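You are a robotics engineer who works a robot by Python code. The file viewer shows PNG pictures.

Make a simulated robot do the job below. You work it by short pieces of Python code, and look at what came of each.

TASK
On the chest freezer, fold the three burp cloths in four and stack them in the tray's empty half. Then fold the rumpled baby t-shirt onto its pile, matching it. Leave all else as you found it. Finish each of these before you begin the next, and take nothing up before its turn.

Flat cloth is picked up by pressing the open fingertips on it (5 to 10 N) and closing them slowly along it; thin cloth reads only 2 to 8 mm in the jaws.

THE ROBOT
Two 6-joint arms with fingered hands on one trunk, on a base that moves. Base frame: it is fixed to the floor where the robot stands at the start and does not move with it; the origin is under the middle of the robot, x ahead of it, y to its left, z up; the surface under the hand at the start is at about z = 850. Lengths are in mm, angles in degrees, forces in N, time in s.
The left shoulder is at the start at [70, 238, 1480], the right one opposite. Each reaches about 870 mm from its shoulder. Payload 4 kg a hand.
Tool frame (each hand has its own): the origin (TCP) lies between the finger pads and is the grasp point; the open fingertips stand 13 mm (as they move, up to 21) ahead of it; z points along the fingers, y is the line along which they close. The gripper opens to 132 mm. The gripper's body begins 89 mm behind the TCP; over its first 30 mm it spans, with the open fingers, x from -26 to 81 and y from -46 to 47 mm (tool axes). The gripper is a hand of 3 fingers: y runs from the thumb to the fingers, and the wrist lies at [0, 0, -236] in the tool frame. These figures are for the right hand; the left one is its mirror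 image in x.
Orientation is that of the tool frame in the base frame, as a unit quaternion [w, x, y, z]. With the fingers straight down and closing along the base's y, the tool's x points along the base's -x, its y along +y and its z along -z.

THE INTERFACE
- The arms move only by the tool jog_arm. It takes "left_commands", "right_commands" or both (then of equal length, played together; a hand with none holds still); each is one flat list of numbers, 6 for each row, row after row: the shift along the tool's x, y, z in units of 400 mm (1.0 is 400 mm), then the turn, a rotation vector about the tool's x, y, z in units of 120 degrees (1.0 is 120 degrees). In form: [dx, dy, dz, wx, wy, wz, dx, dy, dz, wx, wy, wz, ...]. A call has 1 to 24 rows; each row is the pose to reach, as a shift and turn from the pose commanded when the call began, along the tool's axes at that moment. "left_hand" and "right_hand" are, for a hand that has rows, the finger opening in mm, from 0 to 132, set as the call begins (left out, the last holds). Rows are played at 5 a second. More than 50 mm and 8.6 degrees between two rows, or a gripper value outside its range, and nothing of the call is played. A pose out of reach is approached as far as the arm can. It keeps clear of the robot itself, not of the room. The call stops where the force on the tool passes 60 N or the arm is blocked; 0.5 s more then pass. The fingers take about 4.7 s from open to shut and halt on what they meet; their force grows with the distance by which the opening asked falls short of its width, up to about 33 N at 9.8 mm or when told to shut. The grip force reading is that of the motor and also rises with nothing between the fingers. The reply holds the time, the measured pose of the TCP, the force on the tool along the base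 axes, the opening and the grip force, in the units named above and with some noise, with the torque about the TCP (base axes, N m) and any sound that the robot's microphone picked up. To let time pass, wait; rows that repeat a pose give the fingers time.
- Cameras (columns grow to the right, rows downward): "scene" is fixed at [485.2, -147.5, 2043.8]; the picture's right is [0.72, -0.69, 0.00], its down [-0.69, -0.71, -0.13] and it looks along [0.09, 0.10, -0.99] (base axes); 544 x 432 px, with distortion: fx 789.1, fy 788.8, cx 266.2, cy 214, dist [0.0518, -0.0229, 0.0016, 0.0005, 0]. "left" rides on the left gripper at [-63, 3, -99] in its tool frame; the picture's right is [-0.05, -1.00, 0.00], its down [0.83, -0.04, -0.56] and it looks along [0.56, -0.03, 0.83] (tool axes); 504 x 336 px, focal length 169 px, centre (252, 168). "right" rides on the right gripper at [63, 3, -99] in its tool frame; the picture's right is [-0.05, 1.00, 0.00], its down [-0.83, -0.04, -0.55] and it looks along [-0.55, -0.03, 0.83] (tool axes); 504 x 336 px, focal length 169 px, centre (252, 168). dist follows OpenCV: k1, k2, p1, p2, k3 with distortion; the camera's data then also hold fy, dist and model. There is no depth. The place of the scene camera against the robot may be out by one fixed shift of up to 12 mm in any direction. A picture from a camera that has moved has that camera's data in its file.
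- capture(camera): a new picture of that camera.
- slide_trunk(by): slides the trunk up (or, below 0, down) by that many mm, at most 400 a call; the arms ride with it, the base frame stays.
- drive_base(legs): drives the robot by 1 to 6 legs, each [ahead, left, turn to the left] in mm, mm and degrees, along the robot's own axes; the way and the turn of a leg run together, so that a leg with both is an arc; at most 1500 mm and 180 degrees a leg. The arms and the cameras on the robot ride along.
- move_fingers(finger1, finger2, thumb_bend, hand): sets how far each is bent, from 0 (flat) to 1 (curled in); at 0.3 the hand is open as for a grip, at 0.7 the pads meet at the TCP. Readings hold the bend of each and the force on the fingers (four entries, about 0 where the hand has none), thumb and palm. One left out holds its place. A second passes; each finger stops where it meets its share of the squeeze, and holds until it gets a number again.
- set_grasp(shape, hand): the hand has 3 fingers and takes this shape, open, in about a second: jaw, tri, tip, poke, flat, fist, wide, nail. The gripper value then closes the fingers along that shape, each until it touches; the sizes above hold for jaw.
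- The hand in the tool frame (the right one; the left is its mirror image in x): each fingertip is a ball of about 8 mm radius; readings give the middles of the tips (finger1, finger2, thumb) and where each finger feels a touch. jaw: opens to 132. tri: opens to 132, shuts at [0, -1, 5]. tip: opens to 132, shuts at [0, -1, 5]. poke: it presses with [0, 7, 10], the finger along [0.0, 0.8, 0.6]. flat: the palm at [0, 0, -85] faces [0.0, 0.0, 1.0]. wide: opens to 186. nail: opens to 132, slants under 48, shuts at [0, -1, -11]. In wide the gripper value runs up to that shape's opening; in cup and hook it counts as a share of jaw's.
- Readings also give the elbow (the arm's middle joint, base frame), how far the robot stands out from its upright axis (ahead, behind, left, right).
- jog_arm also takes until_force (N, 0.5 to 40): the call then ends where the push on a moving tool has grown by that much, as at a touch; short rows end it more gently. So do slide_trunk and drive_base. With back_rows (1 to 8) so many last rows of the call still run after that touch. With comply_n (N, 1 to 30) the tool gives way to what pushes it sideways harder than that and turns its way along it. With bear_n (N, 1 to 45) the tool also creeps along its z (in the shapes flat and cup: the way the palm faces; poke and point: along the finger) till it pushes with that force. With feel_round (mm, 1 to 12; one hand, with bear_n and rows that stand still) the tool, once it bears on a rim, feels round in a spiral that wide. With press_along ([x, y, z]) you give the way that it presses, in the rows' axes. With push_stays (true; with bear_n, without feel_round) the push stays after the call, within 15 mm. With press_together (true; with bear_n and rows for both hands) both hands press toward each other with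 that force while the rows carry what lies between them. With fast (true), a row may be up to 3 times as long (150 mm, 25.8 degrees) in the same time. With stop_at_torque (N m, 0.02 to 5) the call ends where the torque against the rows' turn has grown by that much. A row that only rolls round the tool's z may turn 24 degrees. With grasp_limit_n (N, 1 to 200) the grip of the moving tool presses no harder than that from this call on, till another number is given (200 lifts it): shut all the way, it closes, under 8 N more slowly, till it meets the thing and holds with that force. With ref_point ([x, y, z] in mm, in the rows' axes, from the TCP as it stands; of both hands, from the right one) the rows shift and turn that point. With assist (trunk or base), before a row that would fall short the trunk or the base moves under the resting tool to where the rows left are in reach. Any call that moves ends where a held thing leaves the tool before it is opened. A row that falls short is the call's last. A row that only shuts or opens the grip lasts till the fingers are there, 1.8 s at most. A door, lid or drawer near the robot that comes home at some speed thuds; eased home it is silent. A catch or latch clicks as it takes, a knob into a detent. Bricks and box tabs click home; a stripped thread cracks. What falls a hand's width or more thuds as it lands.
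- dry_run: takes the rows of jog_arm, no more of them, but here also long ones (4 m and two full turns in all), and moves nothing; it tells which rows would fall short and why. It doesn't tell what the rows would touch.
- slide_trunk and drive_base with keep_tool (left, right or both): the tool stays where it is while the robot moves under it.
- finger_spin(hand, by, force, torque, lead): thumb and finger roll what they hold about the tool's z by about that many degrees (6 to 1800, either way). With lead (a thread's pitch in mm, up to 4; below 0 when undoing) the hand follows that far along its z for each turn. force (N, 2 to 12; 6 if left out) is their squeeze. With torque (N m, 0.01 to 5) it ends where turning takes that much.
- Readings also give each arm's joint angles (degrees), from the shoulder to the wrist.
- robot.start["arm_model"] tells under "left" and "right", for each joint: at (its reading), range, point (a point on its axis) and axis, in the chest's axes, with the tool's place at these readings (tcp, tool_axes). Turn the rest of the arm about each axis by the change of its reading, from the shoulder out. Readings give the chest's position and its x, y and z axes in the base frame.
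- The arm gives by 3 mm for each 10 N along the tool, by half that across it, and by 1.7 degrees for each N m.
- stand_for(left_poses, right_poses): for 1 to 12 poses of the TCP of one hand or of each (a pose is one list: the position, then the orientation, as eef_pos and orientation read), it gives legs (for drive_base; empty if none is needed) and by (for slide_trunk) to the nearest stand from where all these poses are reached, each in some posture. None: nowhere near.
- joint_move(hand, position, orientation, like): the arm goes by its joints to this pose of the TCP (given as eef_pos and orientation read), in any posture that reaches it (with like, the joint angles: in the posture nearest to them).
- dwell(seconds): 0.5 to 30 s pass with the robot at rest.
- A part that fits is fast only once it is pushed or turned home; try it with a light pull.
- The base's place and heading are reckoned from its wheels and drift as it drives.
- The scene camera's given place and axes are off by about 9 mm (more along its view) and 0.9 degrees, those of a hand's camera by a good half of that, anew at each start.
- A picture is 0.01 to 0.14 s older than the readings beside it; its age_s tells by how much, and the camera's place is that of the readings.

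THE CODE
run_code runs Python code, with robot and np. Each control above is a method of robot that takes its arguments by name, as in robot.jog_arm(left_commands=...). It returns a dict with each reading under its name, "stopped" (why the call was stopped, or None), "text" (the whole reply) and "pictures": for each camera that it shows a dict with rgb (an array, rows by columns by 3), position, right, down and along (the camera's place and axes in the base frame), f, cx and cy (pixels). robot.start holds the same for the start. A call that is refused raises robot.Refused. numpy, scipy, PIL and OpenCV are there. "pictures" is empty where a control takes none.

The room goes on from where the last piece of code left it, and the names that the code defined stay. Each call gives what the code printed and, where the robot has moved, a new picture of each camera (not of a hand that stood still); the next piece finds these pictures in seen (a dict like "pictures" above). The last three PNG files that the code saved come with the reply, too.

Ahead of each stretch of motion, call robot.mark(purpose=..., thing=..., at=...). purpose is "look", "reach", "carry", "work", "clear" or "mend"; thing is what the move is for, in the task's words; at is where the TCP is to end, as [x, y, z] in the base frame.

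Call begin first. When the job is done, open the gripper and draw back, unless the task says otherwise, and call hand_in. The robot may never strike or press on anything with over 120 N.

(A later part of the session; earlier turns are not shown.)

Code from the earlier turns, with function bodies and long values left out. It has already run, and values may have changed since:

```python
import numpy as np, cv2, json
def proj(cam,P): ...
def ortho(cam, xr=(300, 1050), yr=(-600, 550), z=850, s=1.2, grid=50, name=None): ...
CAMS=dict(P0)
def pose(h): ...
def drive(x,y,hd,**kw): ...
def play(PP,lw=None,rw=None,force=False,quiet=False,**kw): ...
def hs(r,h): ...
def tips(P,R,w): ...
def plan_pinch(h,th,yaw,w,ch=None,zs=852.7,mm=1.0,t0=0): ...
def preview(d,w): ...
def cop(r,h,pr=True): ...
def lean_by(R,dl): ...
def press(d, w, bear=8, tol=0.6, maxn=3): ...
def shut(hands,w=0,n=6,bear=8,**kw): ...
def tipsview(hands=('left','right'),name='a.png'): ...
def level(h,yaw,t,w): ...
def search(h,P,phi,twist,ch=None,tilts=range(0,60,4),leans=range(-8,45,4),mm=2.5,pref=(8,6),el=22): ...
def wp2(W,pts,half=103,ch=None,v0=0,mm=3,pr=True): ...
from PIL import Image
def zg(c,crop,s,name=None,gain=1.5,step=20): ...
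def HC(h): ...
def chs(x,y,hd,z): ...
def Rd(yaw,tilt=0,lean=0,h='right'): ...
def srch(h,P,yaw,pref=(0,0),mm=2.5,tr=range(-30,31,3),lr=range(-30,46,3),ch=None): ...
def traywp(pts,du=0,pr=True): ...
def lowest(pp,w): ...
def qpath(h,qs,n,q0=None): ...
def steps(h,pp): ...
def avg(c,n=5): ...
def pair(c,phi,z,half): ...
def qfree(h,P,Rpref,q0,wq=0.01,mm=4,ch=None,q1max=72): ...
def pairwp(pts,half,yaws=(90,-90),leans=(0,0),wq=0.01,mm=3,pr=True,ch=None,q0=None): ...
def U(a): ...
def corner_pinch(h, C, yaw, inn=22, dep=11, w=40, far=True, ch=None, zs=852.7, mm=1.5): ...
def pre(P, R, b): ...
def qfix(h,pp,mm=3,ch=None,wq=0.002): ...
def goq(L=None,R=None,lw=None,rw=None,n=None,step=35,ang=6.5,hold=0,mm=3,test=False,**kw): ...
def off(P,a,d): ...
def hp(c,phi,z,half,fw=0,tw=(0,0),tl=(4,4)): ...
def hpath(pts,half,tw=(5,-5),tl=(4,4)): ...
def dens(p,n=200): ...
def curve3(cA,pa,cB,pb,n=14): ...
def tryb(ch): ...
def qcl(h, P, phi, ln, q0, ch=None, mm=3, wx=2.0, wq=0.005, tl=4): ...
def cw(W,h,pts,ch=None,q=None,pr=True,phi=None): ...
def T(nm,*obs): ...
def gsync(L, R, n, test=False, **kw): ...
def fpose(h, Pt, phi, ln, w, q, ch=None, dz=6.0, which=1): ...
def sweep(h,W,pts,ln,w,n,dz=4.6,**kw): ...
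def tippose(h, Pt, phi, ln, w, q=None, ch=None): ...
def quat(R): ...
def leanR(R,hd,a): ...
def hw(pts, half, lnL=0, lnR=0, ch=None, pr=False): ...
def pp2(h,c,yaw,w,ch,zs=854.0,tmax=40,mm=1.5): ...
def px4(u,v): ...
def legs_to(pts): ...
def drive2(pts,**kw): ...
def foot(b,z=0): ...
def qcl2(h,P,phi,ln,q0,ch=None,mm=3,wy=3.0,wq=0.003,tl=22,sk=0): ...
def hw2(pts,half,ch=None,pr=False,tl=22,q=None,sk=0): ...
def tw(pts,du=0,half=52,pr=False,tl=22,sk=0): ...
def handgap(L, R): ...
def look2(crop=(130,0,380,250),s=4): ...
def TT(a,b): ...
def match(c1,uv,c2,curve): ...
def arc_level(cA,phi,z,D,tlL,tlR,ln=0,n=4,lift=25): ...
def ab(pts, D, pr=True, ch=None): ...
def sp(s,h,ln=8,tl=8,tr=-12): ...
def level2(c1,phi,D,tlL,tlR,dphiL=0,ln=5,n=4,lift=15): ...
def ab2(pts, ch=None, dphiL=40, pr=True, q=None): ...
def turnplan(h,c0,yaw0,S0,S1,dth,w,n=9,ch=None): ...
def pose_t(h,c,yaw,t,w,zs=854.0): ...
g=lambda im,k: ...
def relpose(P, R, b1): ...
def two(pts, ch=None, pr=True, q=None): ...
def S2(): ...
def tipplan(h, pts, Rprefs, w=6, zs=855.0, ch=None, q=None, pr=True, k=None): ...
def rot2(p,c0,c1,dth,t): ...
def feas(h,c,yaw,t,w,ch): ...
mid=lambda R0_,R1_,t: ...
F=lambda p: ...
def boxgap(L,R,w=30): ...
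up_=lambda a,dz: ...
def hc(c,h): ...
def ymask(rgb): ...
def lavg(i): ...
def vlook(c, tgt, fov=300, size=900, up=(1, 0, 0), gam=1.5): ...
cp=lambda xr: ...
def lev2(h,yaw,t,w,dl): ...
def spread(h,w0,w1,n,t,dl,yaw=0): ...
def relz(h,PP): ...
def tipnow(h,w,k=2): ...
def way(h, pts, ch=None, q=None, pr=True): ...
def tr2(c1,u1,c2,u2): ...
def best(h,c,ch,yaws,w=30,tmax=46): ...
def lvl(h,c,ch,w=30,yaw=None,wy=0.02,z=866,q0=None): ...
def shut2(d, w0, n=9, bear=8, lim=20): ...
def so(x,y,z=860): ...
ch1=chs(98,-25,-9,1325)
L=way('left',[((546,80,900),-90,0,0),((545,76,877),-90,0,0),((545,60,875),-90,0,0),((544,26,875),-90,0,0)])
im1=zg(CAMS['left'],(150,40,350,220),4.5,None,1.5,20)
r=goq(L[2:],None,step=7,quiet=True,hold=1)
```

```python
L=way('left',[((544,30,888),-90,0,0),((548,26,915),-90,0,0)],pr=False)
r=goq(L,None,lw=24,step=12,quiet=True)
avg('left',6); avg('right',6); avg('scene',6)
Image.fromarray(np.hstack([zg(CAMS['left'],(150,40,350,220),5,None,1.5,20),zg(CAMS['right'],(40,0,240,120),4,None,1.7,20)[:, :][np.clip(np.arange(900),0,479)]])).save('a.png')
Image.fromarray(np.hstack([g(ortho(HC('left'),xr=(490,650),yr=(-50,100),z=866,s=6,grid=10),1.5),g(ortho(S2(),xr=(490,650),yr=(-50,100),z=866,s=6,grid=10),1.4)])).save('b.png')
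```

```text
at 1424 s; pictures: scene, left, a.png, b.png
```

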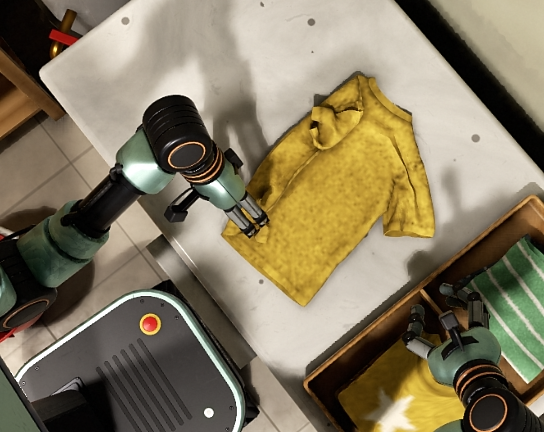

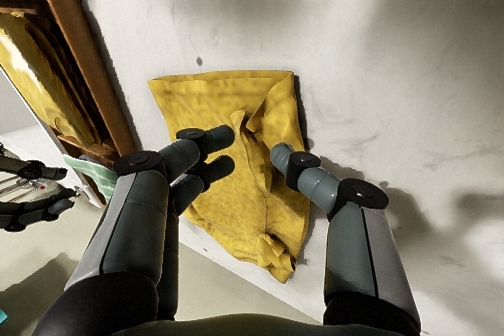

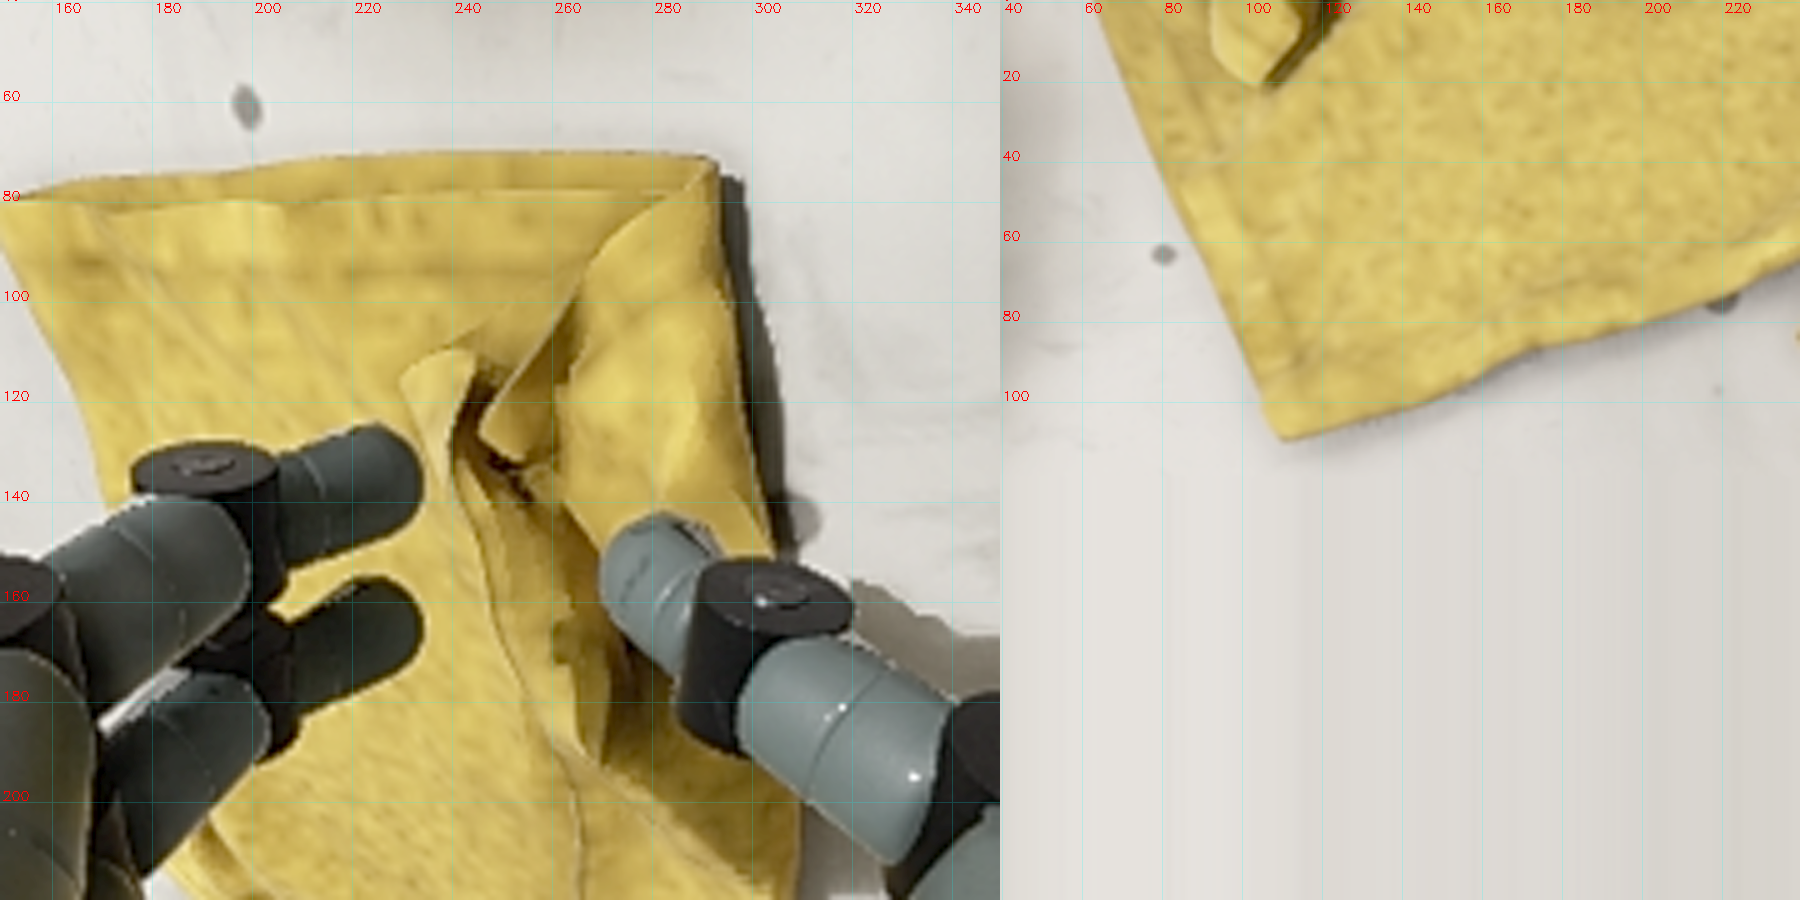

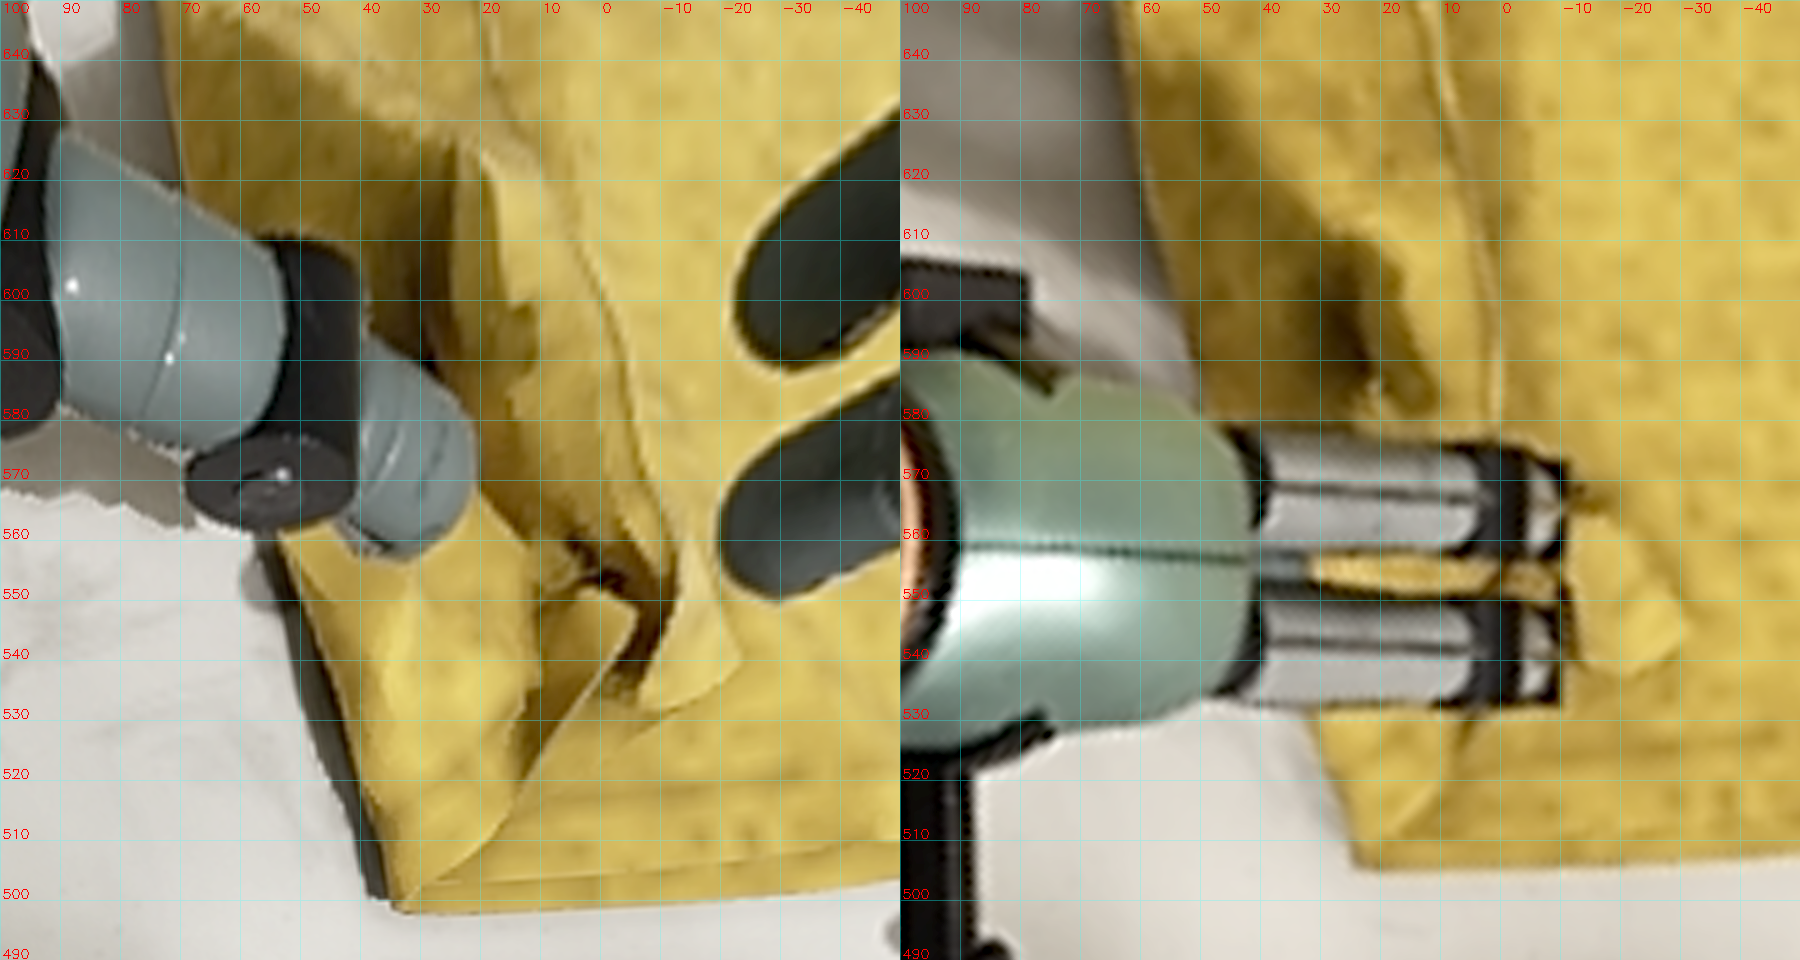

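```python
L=way('left',[((640,85,935),-45,10,8),((738,108,905),0,16,8),((738,104,878),0,16,8),((738,60,877.5),0,16,8),((738,10,880),0,17,8),((738,-42,877),0,24,10)])
for p in L[2:]: print(tips(*p,8).round().tolist())
robot.mark(purpose='mend',thing='baby t-shirt: brush its left sleeve flat',at=[738.,-42.,877.])
r=goq(L[:3],None,lw=8,step=24,ang=7.5,quiet=True)
r=goq(L[3:5],None,step=9,quiet=True); hs(r,'left')
avg('left',4); avg('right',4); avg('scene',4)
Image.fromarray(np.hstack([zg(CAMS['left'],(130,40,380,260),4,None,1.5,20),np.pad(zg(CAMS['right'],(160,0,360,120),4,None,1.7,20),((0,400),(0,0),(0,0)))])).save('a.png')
Image.fromarray(g(ortho(S2(),xr=(480,860),yr=(-160,140),z=860,s=3,grid=20),1.3)).save('b.png')
```

```text
l [640.  85. 935.] [19, 3, 0, 100, 20, -111, -29] 7 [ 0.08 -0.28 -0.96]
l [738. 108. 905.] [31, 7, 0, 75, 21, -96, 8] 0 [ 0.14 -0.27 -0.95]
l [738. 104. 878.] [31, 6, 0, 71, 20, -92, 7] 0 [ 0.13 -0.28 -0.95]
l [738.  60. 878.] [32, 0, 0, 69, 15, -91, 9] 0 [ 0.13 -0.28 -0.95]
l [738.  10. 880.] [34, -5, 0, 67, 11, -89, 11] 0 [ 0.13 -0.29 -0.95]
l [738. -42. 877.] [33, -8, 0, 64, 15, -83, 10] 0 [ 0.16 -0.41 -0.9 ]
[[752.0, 114.0, 872.0], [751.0, 91.0, 878.0], [726.0, 103.0, 872.0]]
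[[752.0, 70.0, 871.0], [751.0, 47.0, 878.0], [726.0, 59.0, 872.0]]
[[752.0, 20.0, 873.0], [751.0, -3.0, 880.0], [726.0, 9.0, 874.0]]
[[752.0, -33.0, 870.0], [750.0, -55.0, 879.0], [726.0, -44.0, 871.0]]
left [738.1, 9.7, 879.9] F [-0.3, 0.2, 0.4] w 8.2 gf 0.1 ff [0.0, 0.0, 0.0, 0.0, 0.0, 0.0] tips [[-11.4, 12.4, 4.3], [12.4, 9.9, 4.2], [0.1, -12.5, 3.4]] touch None
at 1430 s; pictures: scene, left, a.png, b.png
```

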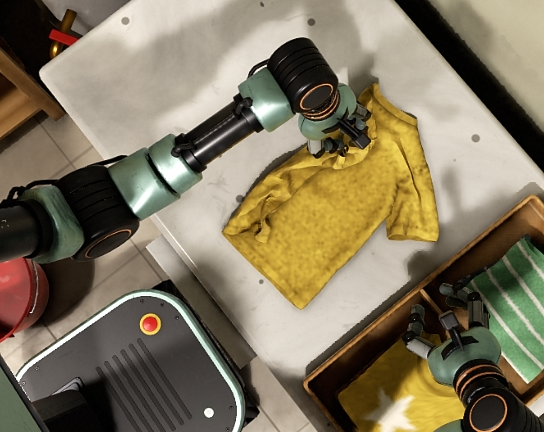

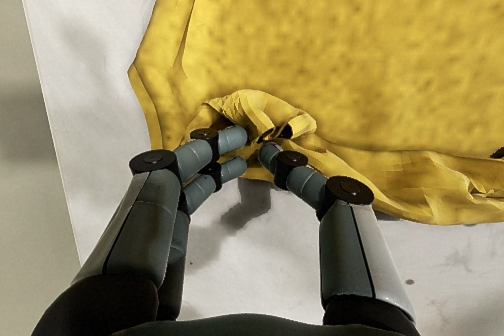

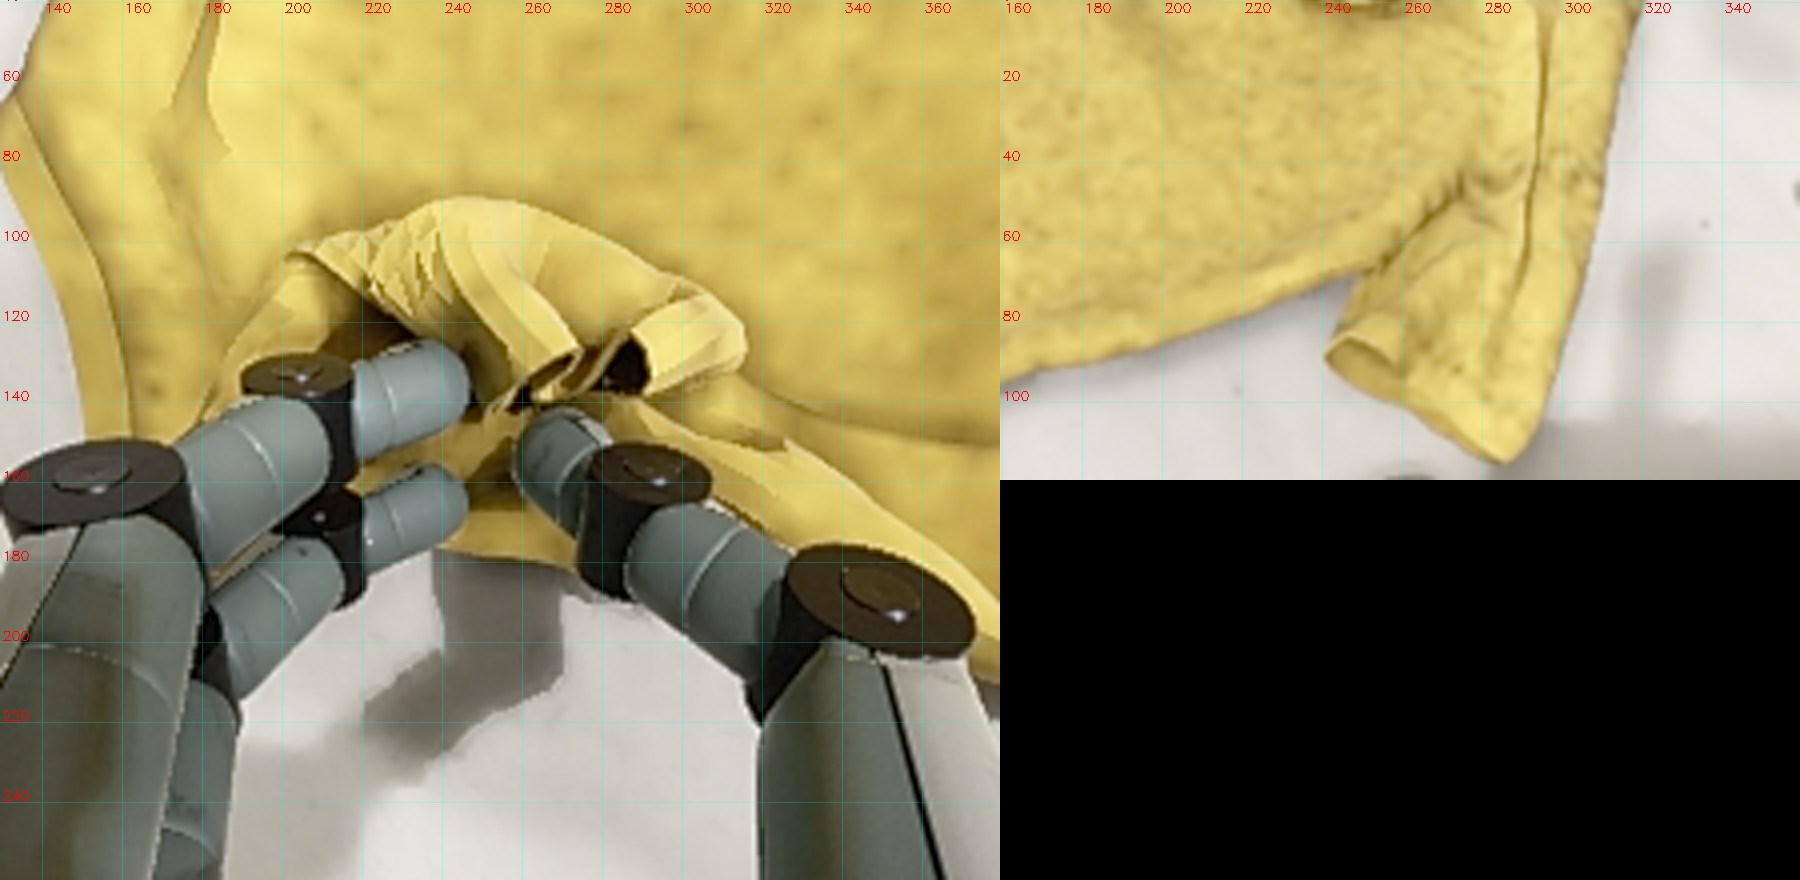

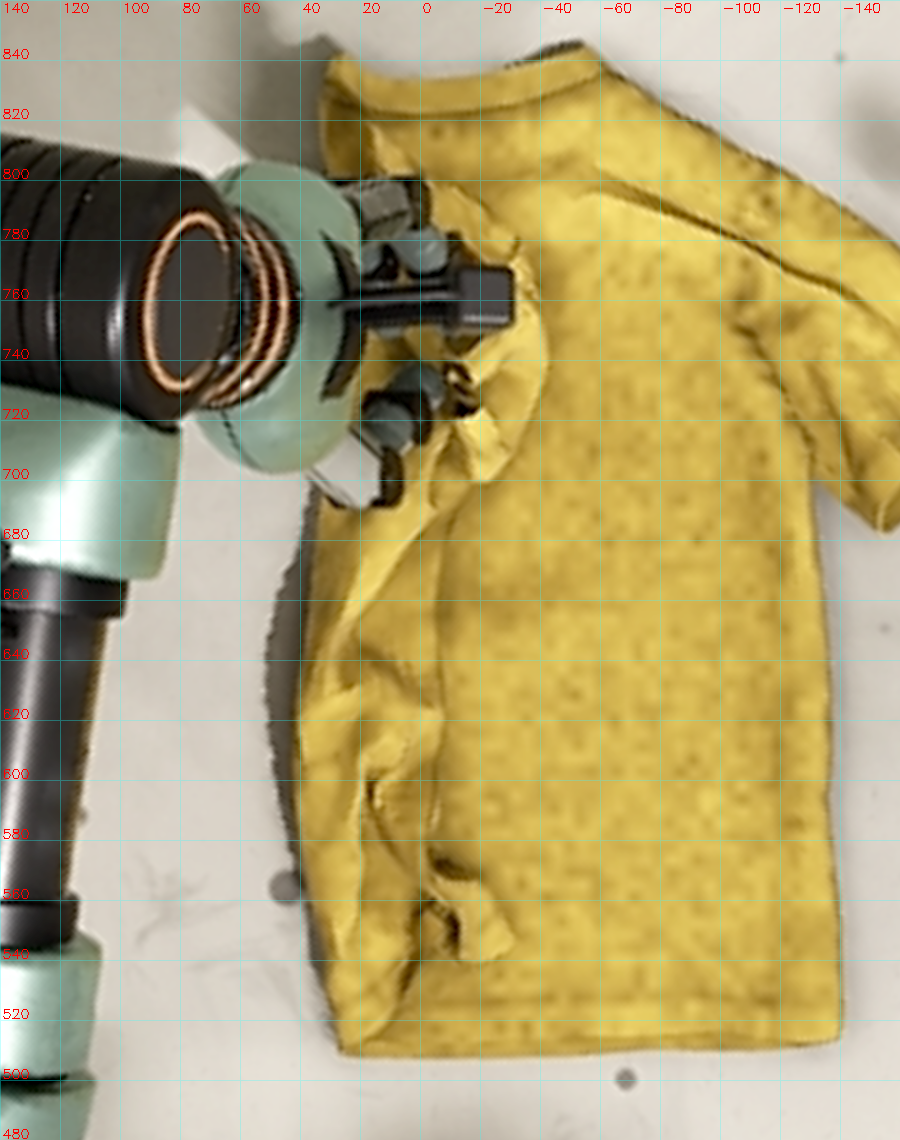

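```python
c0=HC('left'); c0=dict(c0)
L=way('left',[((736,30,886),0,24,8),((728,42,905),0,36,8)],pr=False)
robot.mark(purpose='mend',thing='baby t-shirt: take its left cuff to re-fold that side',at=[728.,-10.,885.])
r=goq(L,None,lw=40,step=12,quiet=True,hold=2)
avg('left',6); avg('scene',8)
Image.fromarray(np.hstack([zg(c0,(190,70,330,190),7,None,1.5,10),zg(CAMS['left'],(180,60,320,180),7,None,1.5,10)])).save('a.png')
Image.fromarray(g(ortho(S2(),xr=(660,850),yr=(-80,100),z=880,s=5,grid=10),1.3)).save('b.png')
```

```text
at 1431 s; pictures: scene, left, a.png, b.png
```

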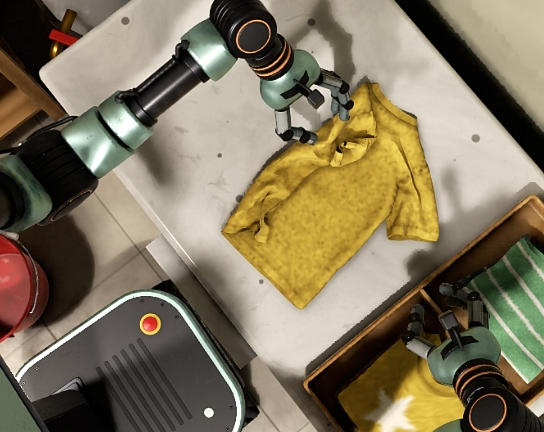

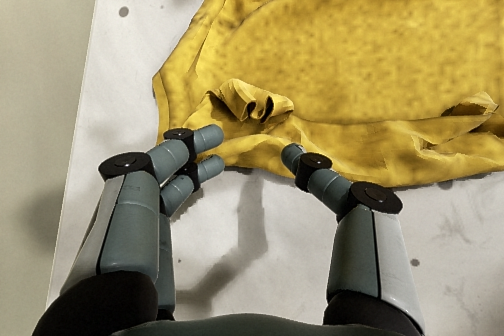

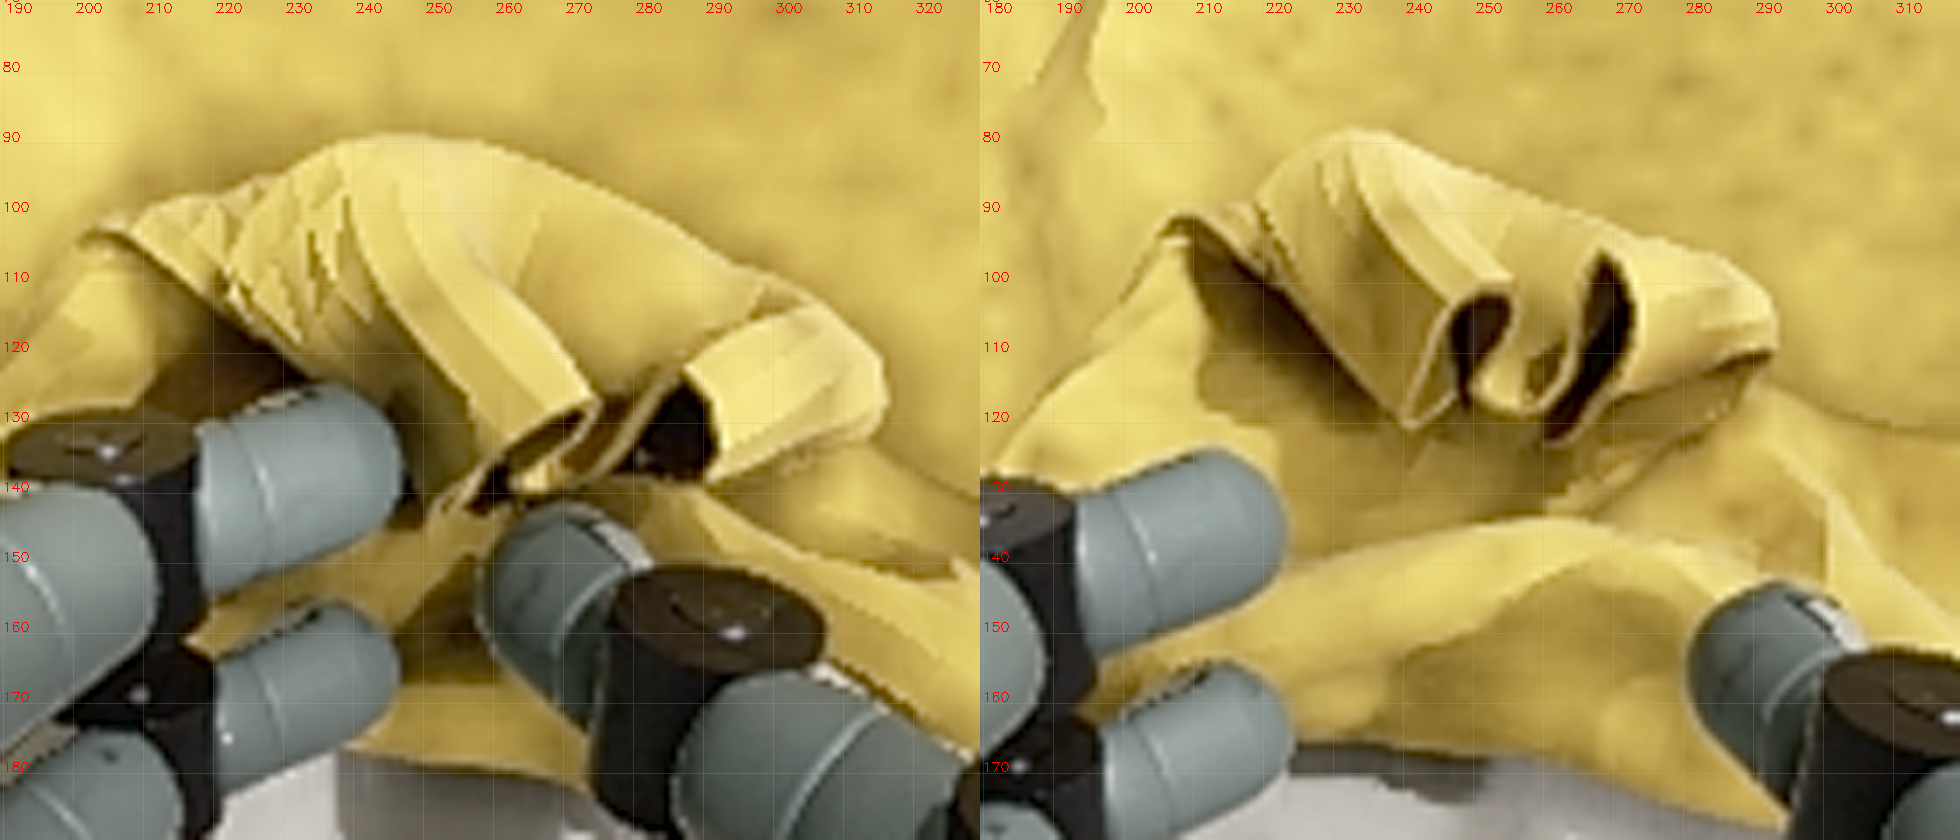

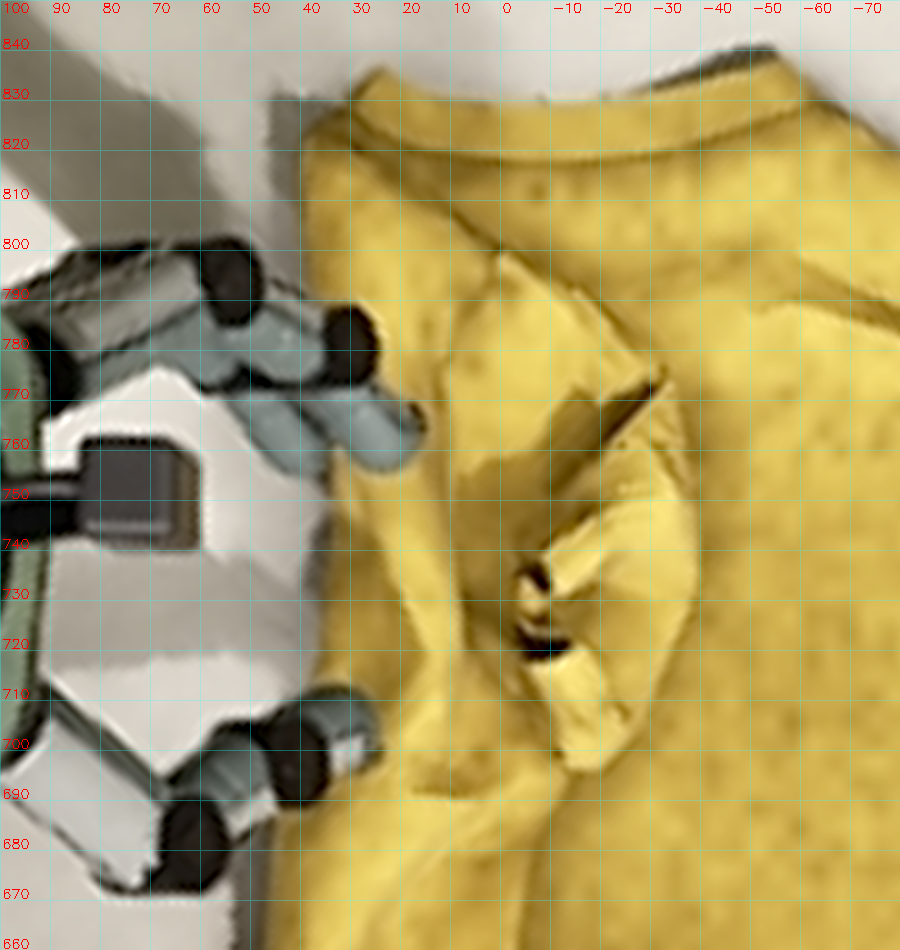

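```python
c1=HC('left')
print(tr2(c0,(272,127),c1,(253,100)),tr2(c0,(252,142),c1,(241,120)),tr2(c1,(253,100),S2(),so(734,-10,880)),tr2(c1,(269,96),S2(),so(721,-13,880)),tr2(c1,(233,79),S2(),so(750,-37,880)))
L=way('left',[((728,18,897),0,50,4),((728,-4,887),0,55,4)])
print(tips(*L[-1],40).round())
r=goq(L,None,step=9,quiet=True,hold=1)
avg('left',6); avg('scene',6)
Image.fromarray(zg(CAMS['left'],(180,90,320,210),7,None,1.5,10)).save('a.png')
Image.fromarray(g(ortho(S2(),xr=(660,850),yr=(-80,100),z=880,s=5,grid=10),1.3)).save('b.png')
```

```text
(array([729., -11., 877.]), np.float64(6.0)) (array([743.,   2., 862.]), np.float64(3.9)) (array([733., -10., 880.]), np.float64(1.9)) (array([720., -13., 881.]), np.float64(2.4)) (array([754., -36., 866.]), np.float64(0.5))
l [728.  18. 897.] [32, 9, 0, 59, 57, -85, 1] 0 [ 0.05 -0.76 -0.65]
l [728.  -4. 887.] [33, 7, 0, 52, 61, -82, -4] 0 [ 0.04 -0.82 -0.57]
[[757.  -1. 876.]
 [756. -15. 896.]
 [700.  -7. 883.]]
at 1433 s; pictures: scene, left, a.png, b.png
```

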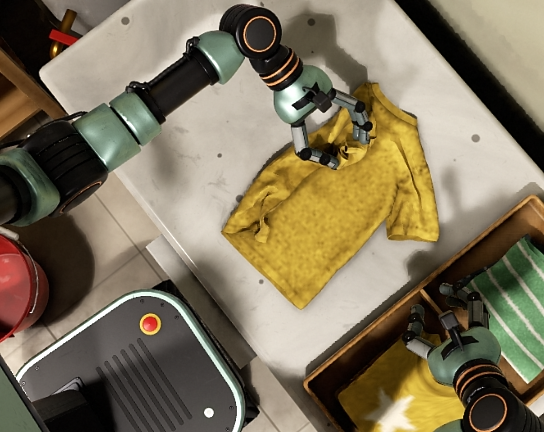

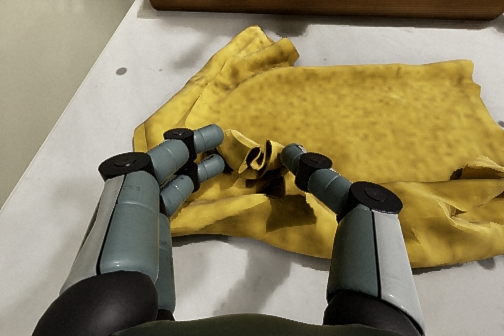

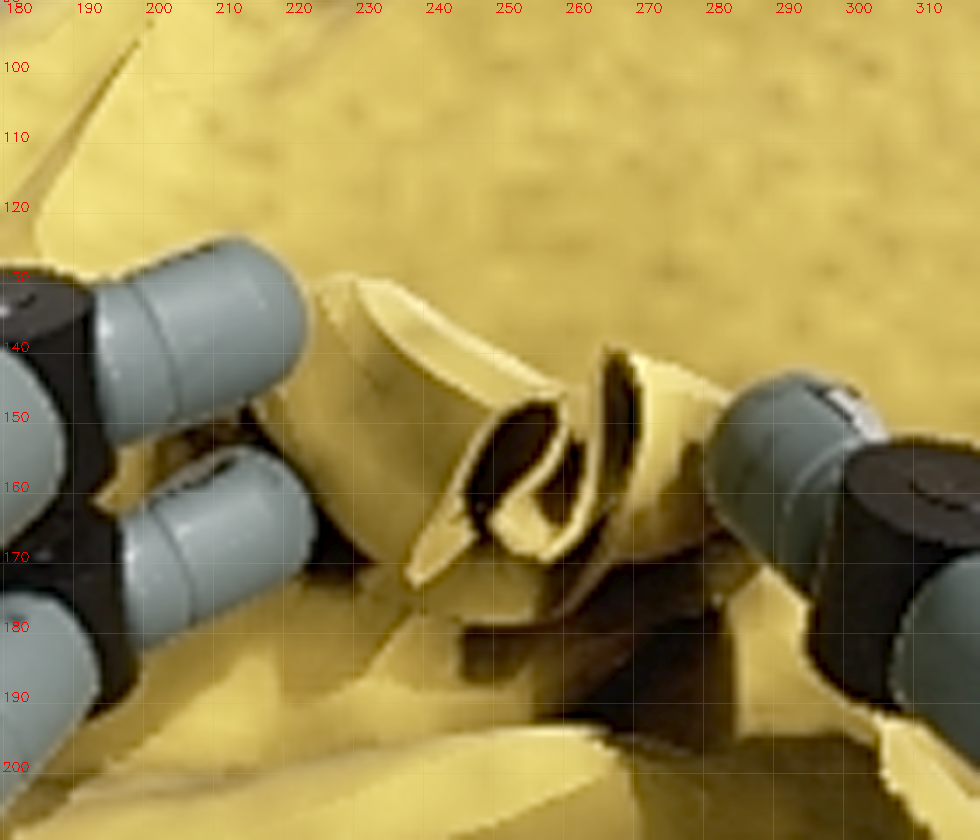

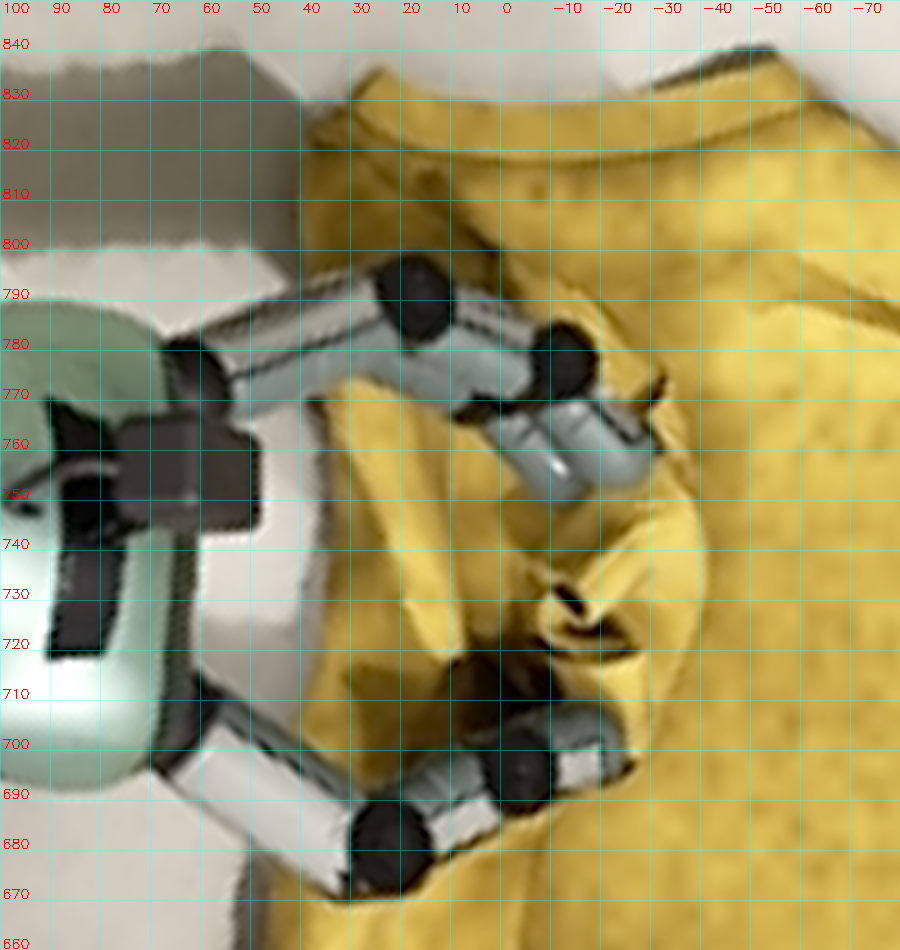

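```python
P,R=pose('left'); P1=np.array([728,-11,883.])
r=play({'left':[((P+P1)/2,R),(P1,R)]},quiet=True)
r=play({'left':[(P1,R)]*9},lw=0,quiet=True,grasp_limit_n=20); hs(r,'left')
avg('left',4); im1=zg(CAMS['left'],(170,80,330,220),5,None,1.5,20)
L=way('left',[((728,-6,905),0,48,4),((728,20,940),0,25,4),((728,62,972),0,5,4)])
robot.mark(purpose='mend',thing='baby t-shirt: lift its left sleeve straight',at=[728.,62.,972.])
r=goq(L,None,step=12,quiet=True); hs(r,'left')
avg('left',6); avg('scene',6); avg('right',4)
Image.fromarray(np.hstack([im1,zg(CAMS['left'],(130,40,410,250),5*2/3,None,1.5,20)[:700]])).save('a.png')
Image.fromarray(g(ortho(S2(),xr=(480,860),yr=(-220,200),z=857,s=3,grid=20),1.3)).save('b.png')
```

```text
left [727.7, -10.5, 882.2] F [-0.3, -0.2, 0.8] w 0.0 gf 20.2 ff [0.0, 0.0, 0.1, 0.0, 0.0, 0.0] tips [[-12.6, 1.9, 6.0], [11.9, 6.5, 6.8], [-0.4, -10.6, 5.0]] touch None
l [728.  -6. 905.] [33, 6, 0, 61, 52, -85, 3] 0 [ 0.04 -0.75 -0.66]
l [728.  20. 940.] [35, 0, 0, 73, 25, -100, 14] 1 [ 0.06 -0.43 -0.9 ]
l [728.  62. 972.] [39, -5, 0, 77, 1, -111, 12] 0 [ 0.07 -0.09 -0.99]
left [727.8, 61.9, 972.7] F [0.0, -0.3, 0.5] w 0.0 gf 19.9 ff [0.0, 0.0, 0.0, 0.0, 0.0, 0.0] tips [[-11.9, 0.8, 6.4], [12.5, 5.3, 5.5], [0.0, -9.2, 4.4]] touch None
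at 1440 s; pictures: scene, left, a.png, b.png
```

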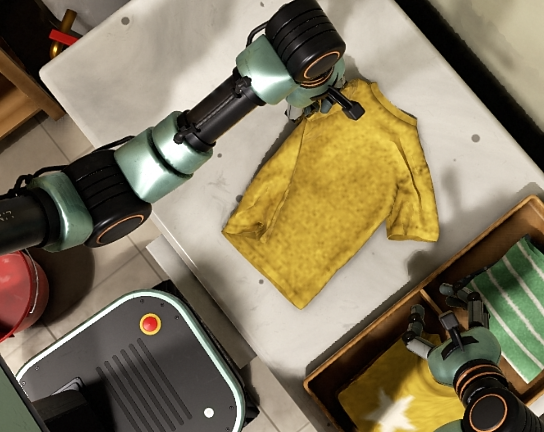

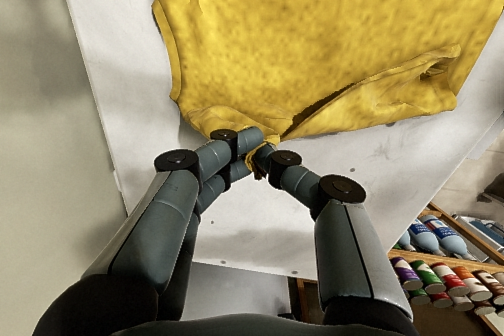

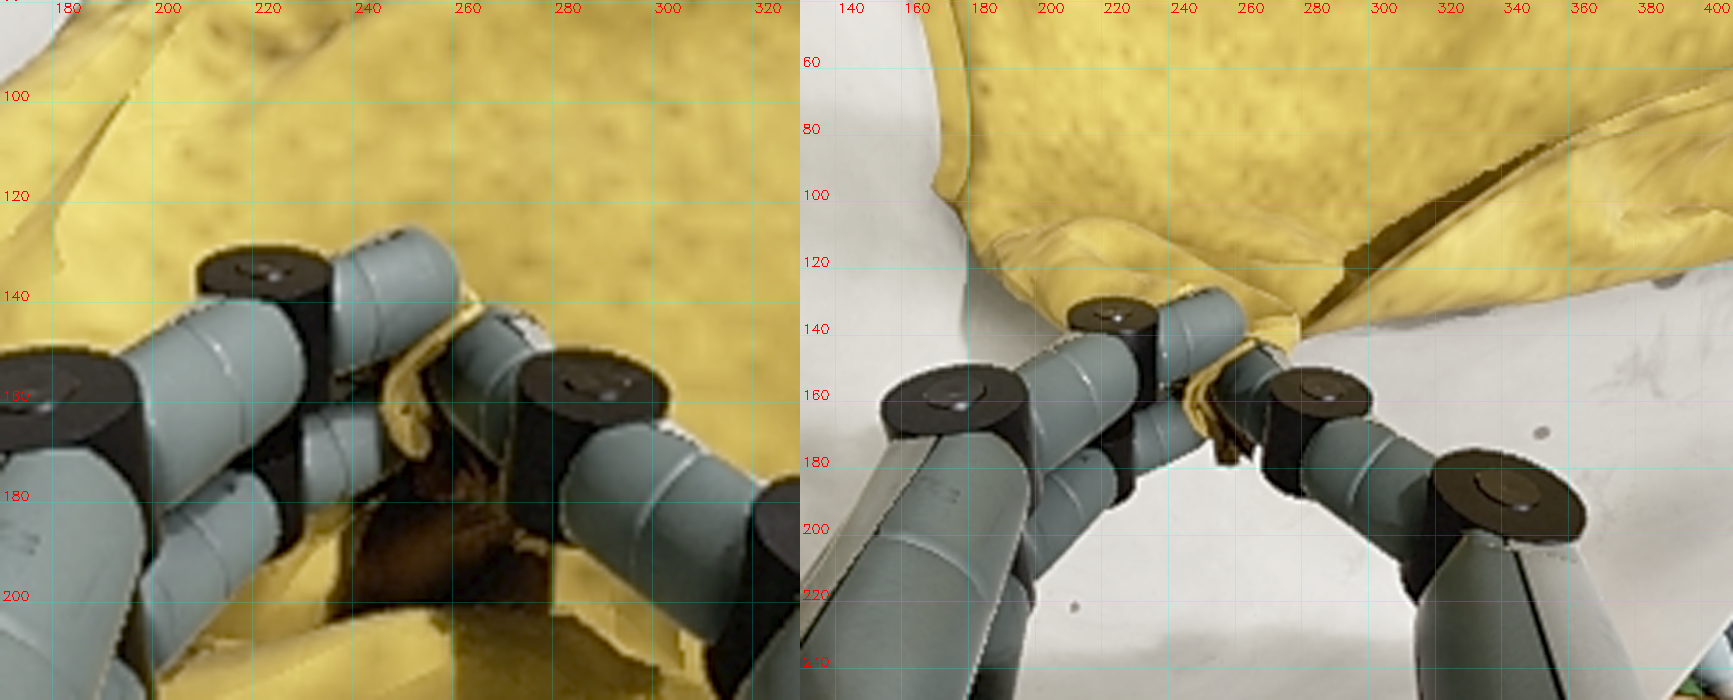

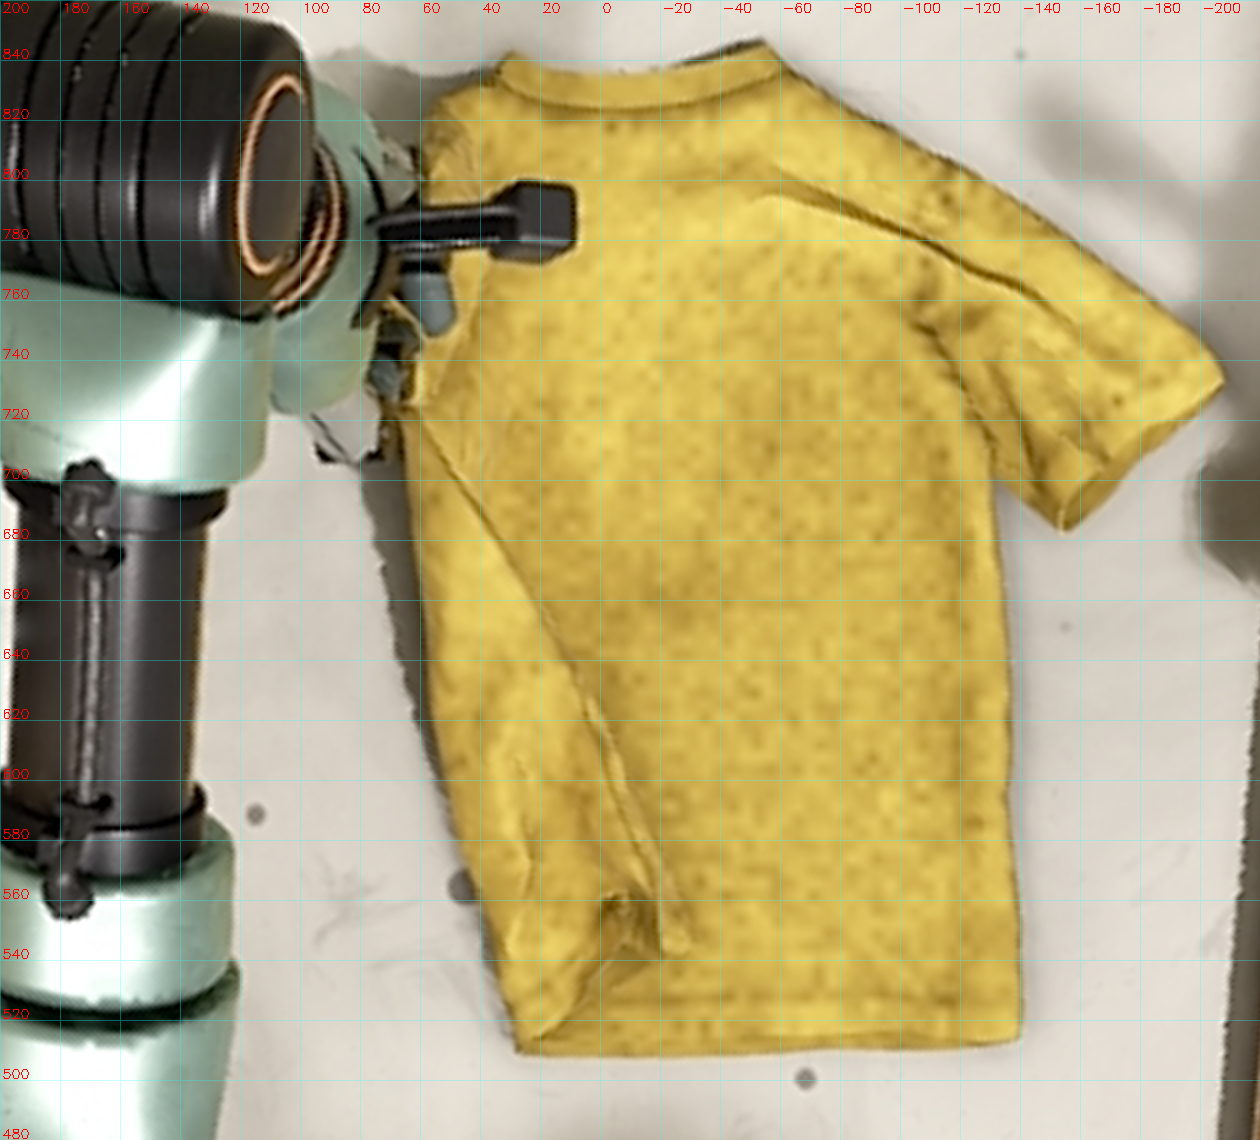

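```python
L=way('left',[((726,105,975),0,2,4),((724,150,955),0,6,4)])
r=goq(L,None,step=12,quiet=True,hold=1); hs(r,'left')
avg('left',6); avg('scene',6)
Image.fromarray(zg(CAMS['left'],(130,0,504,220),4,None,1.5,20)).save('a.png')
Image.fromarray(g(ortho(S2(),xr=(480,860),yr=(-220,200),z=857,s=3,grid=20),1.3)).save('b.png')
```

```text
l [726. 105. 975.] [35, -1, 0, 85, 0, -111, 9] 4 [ 0.14 -0.05 -0.99]
l [724. 150. 955.] [34, 7, 0, 81, 12, -111, 9] 0 [ 0.07 -0.1  -0.99]
left [724.7, 150.7, 954.3] F [0.0, -0.6, 0.0] w 0.0 gf 19.7 ff [0.0, 0.0, 0.0, 0.0, 0.1, 0.1] tips [[-11.9, 0.8, 6.4], [12.5, 5.3, 5.5], [0.0, -9.2, 4.4]] touch None
at 1443 s; pictures: scene, left, a.png, b.png
```

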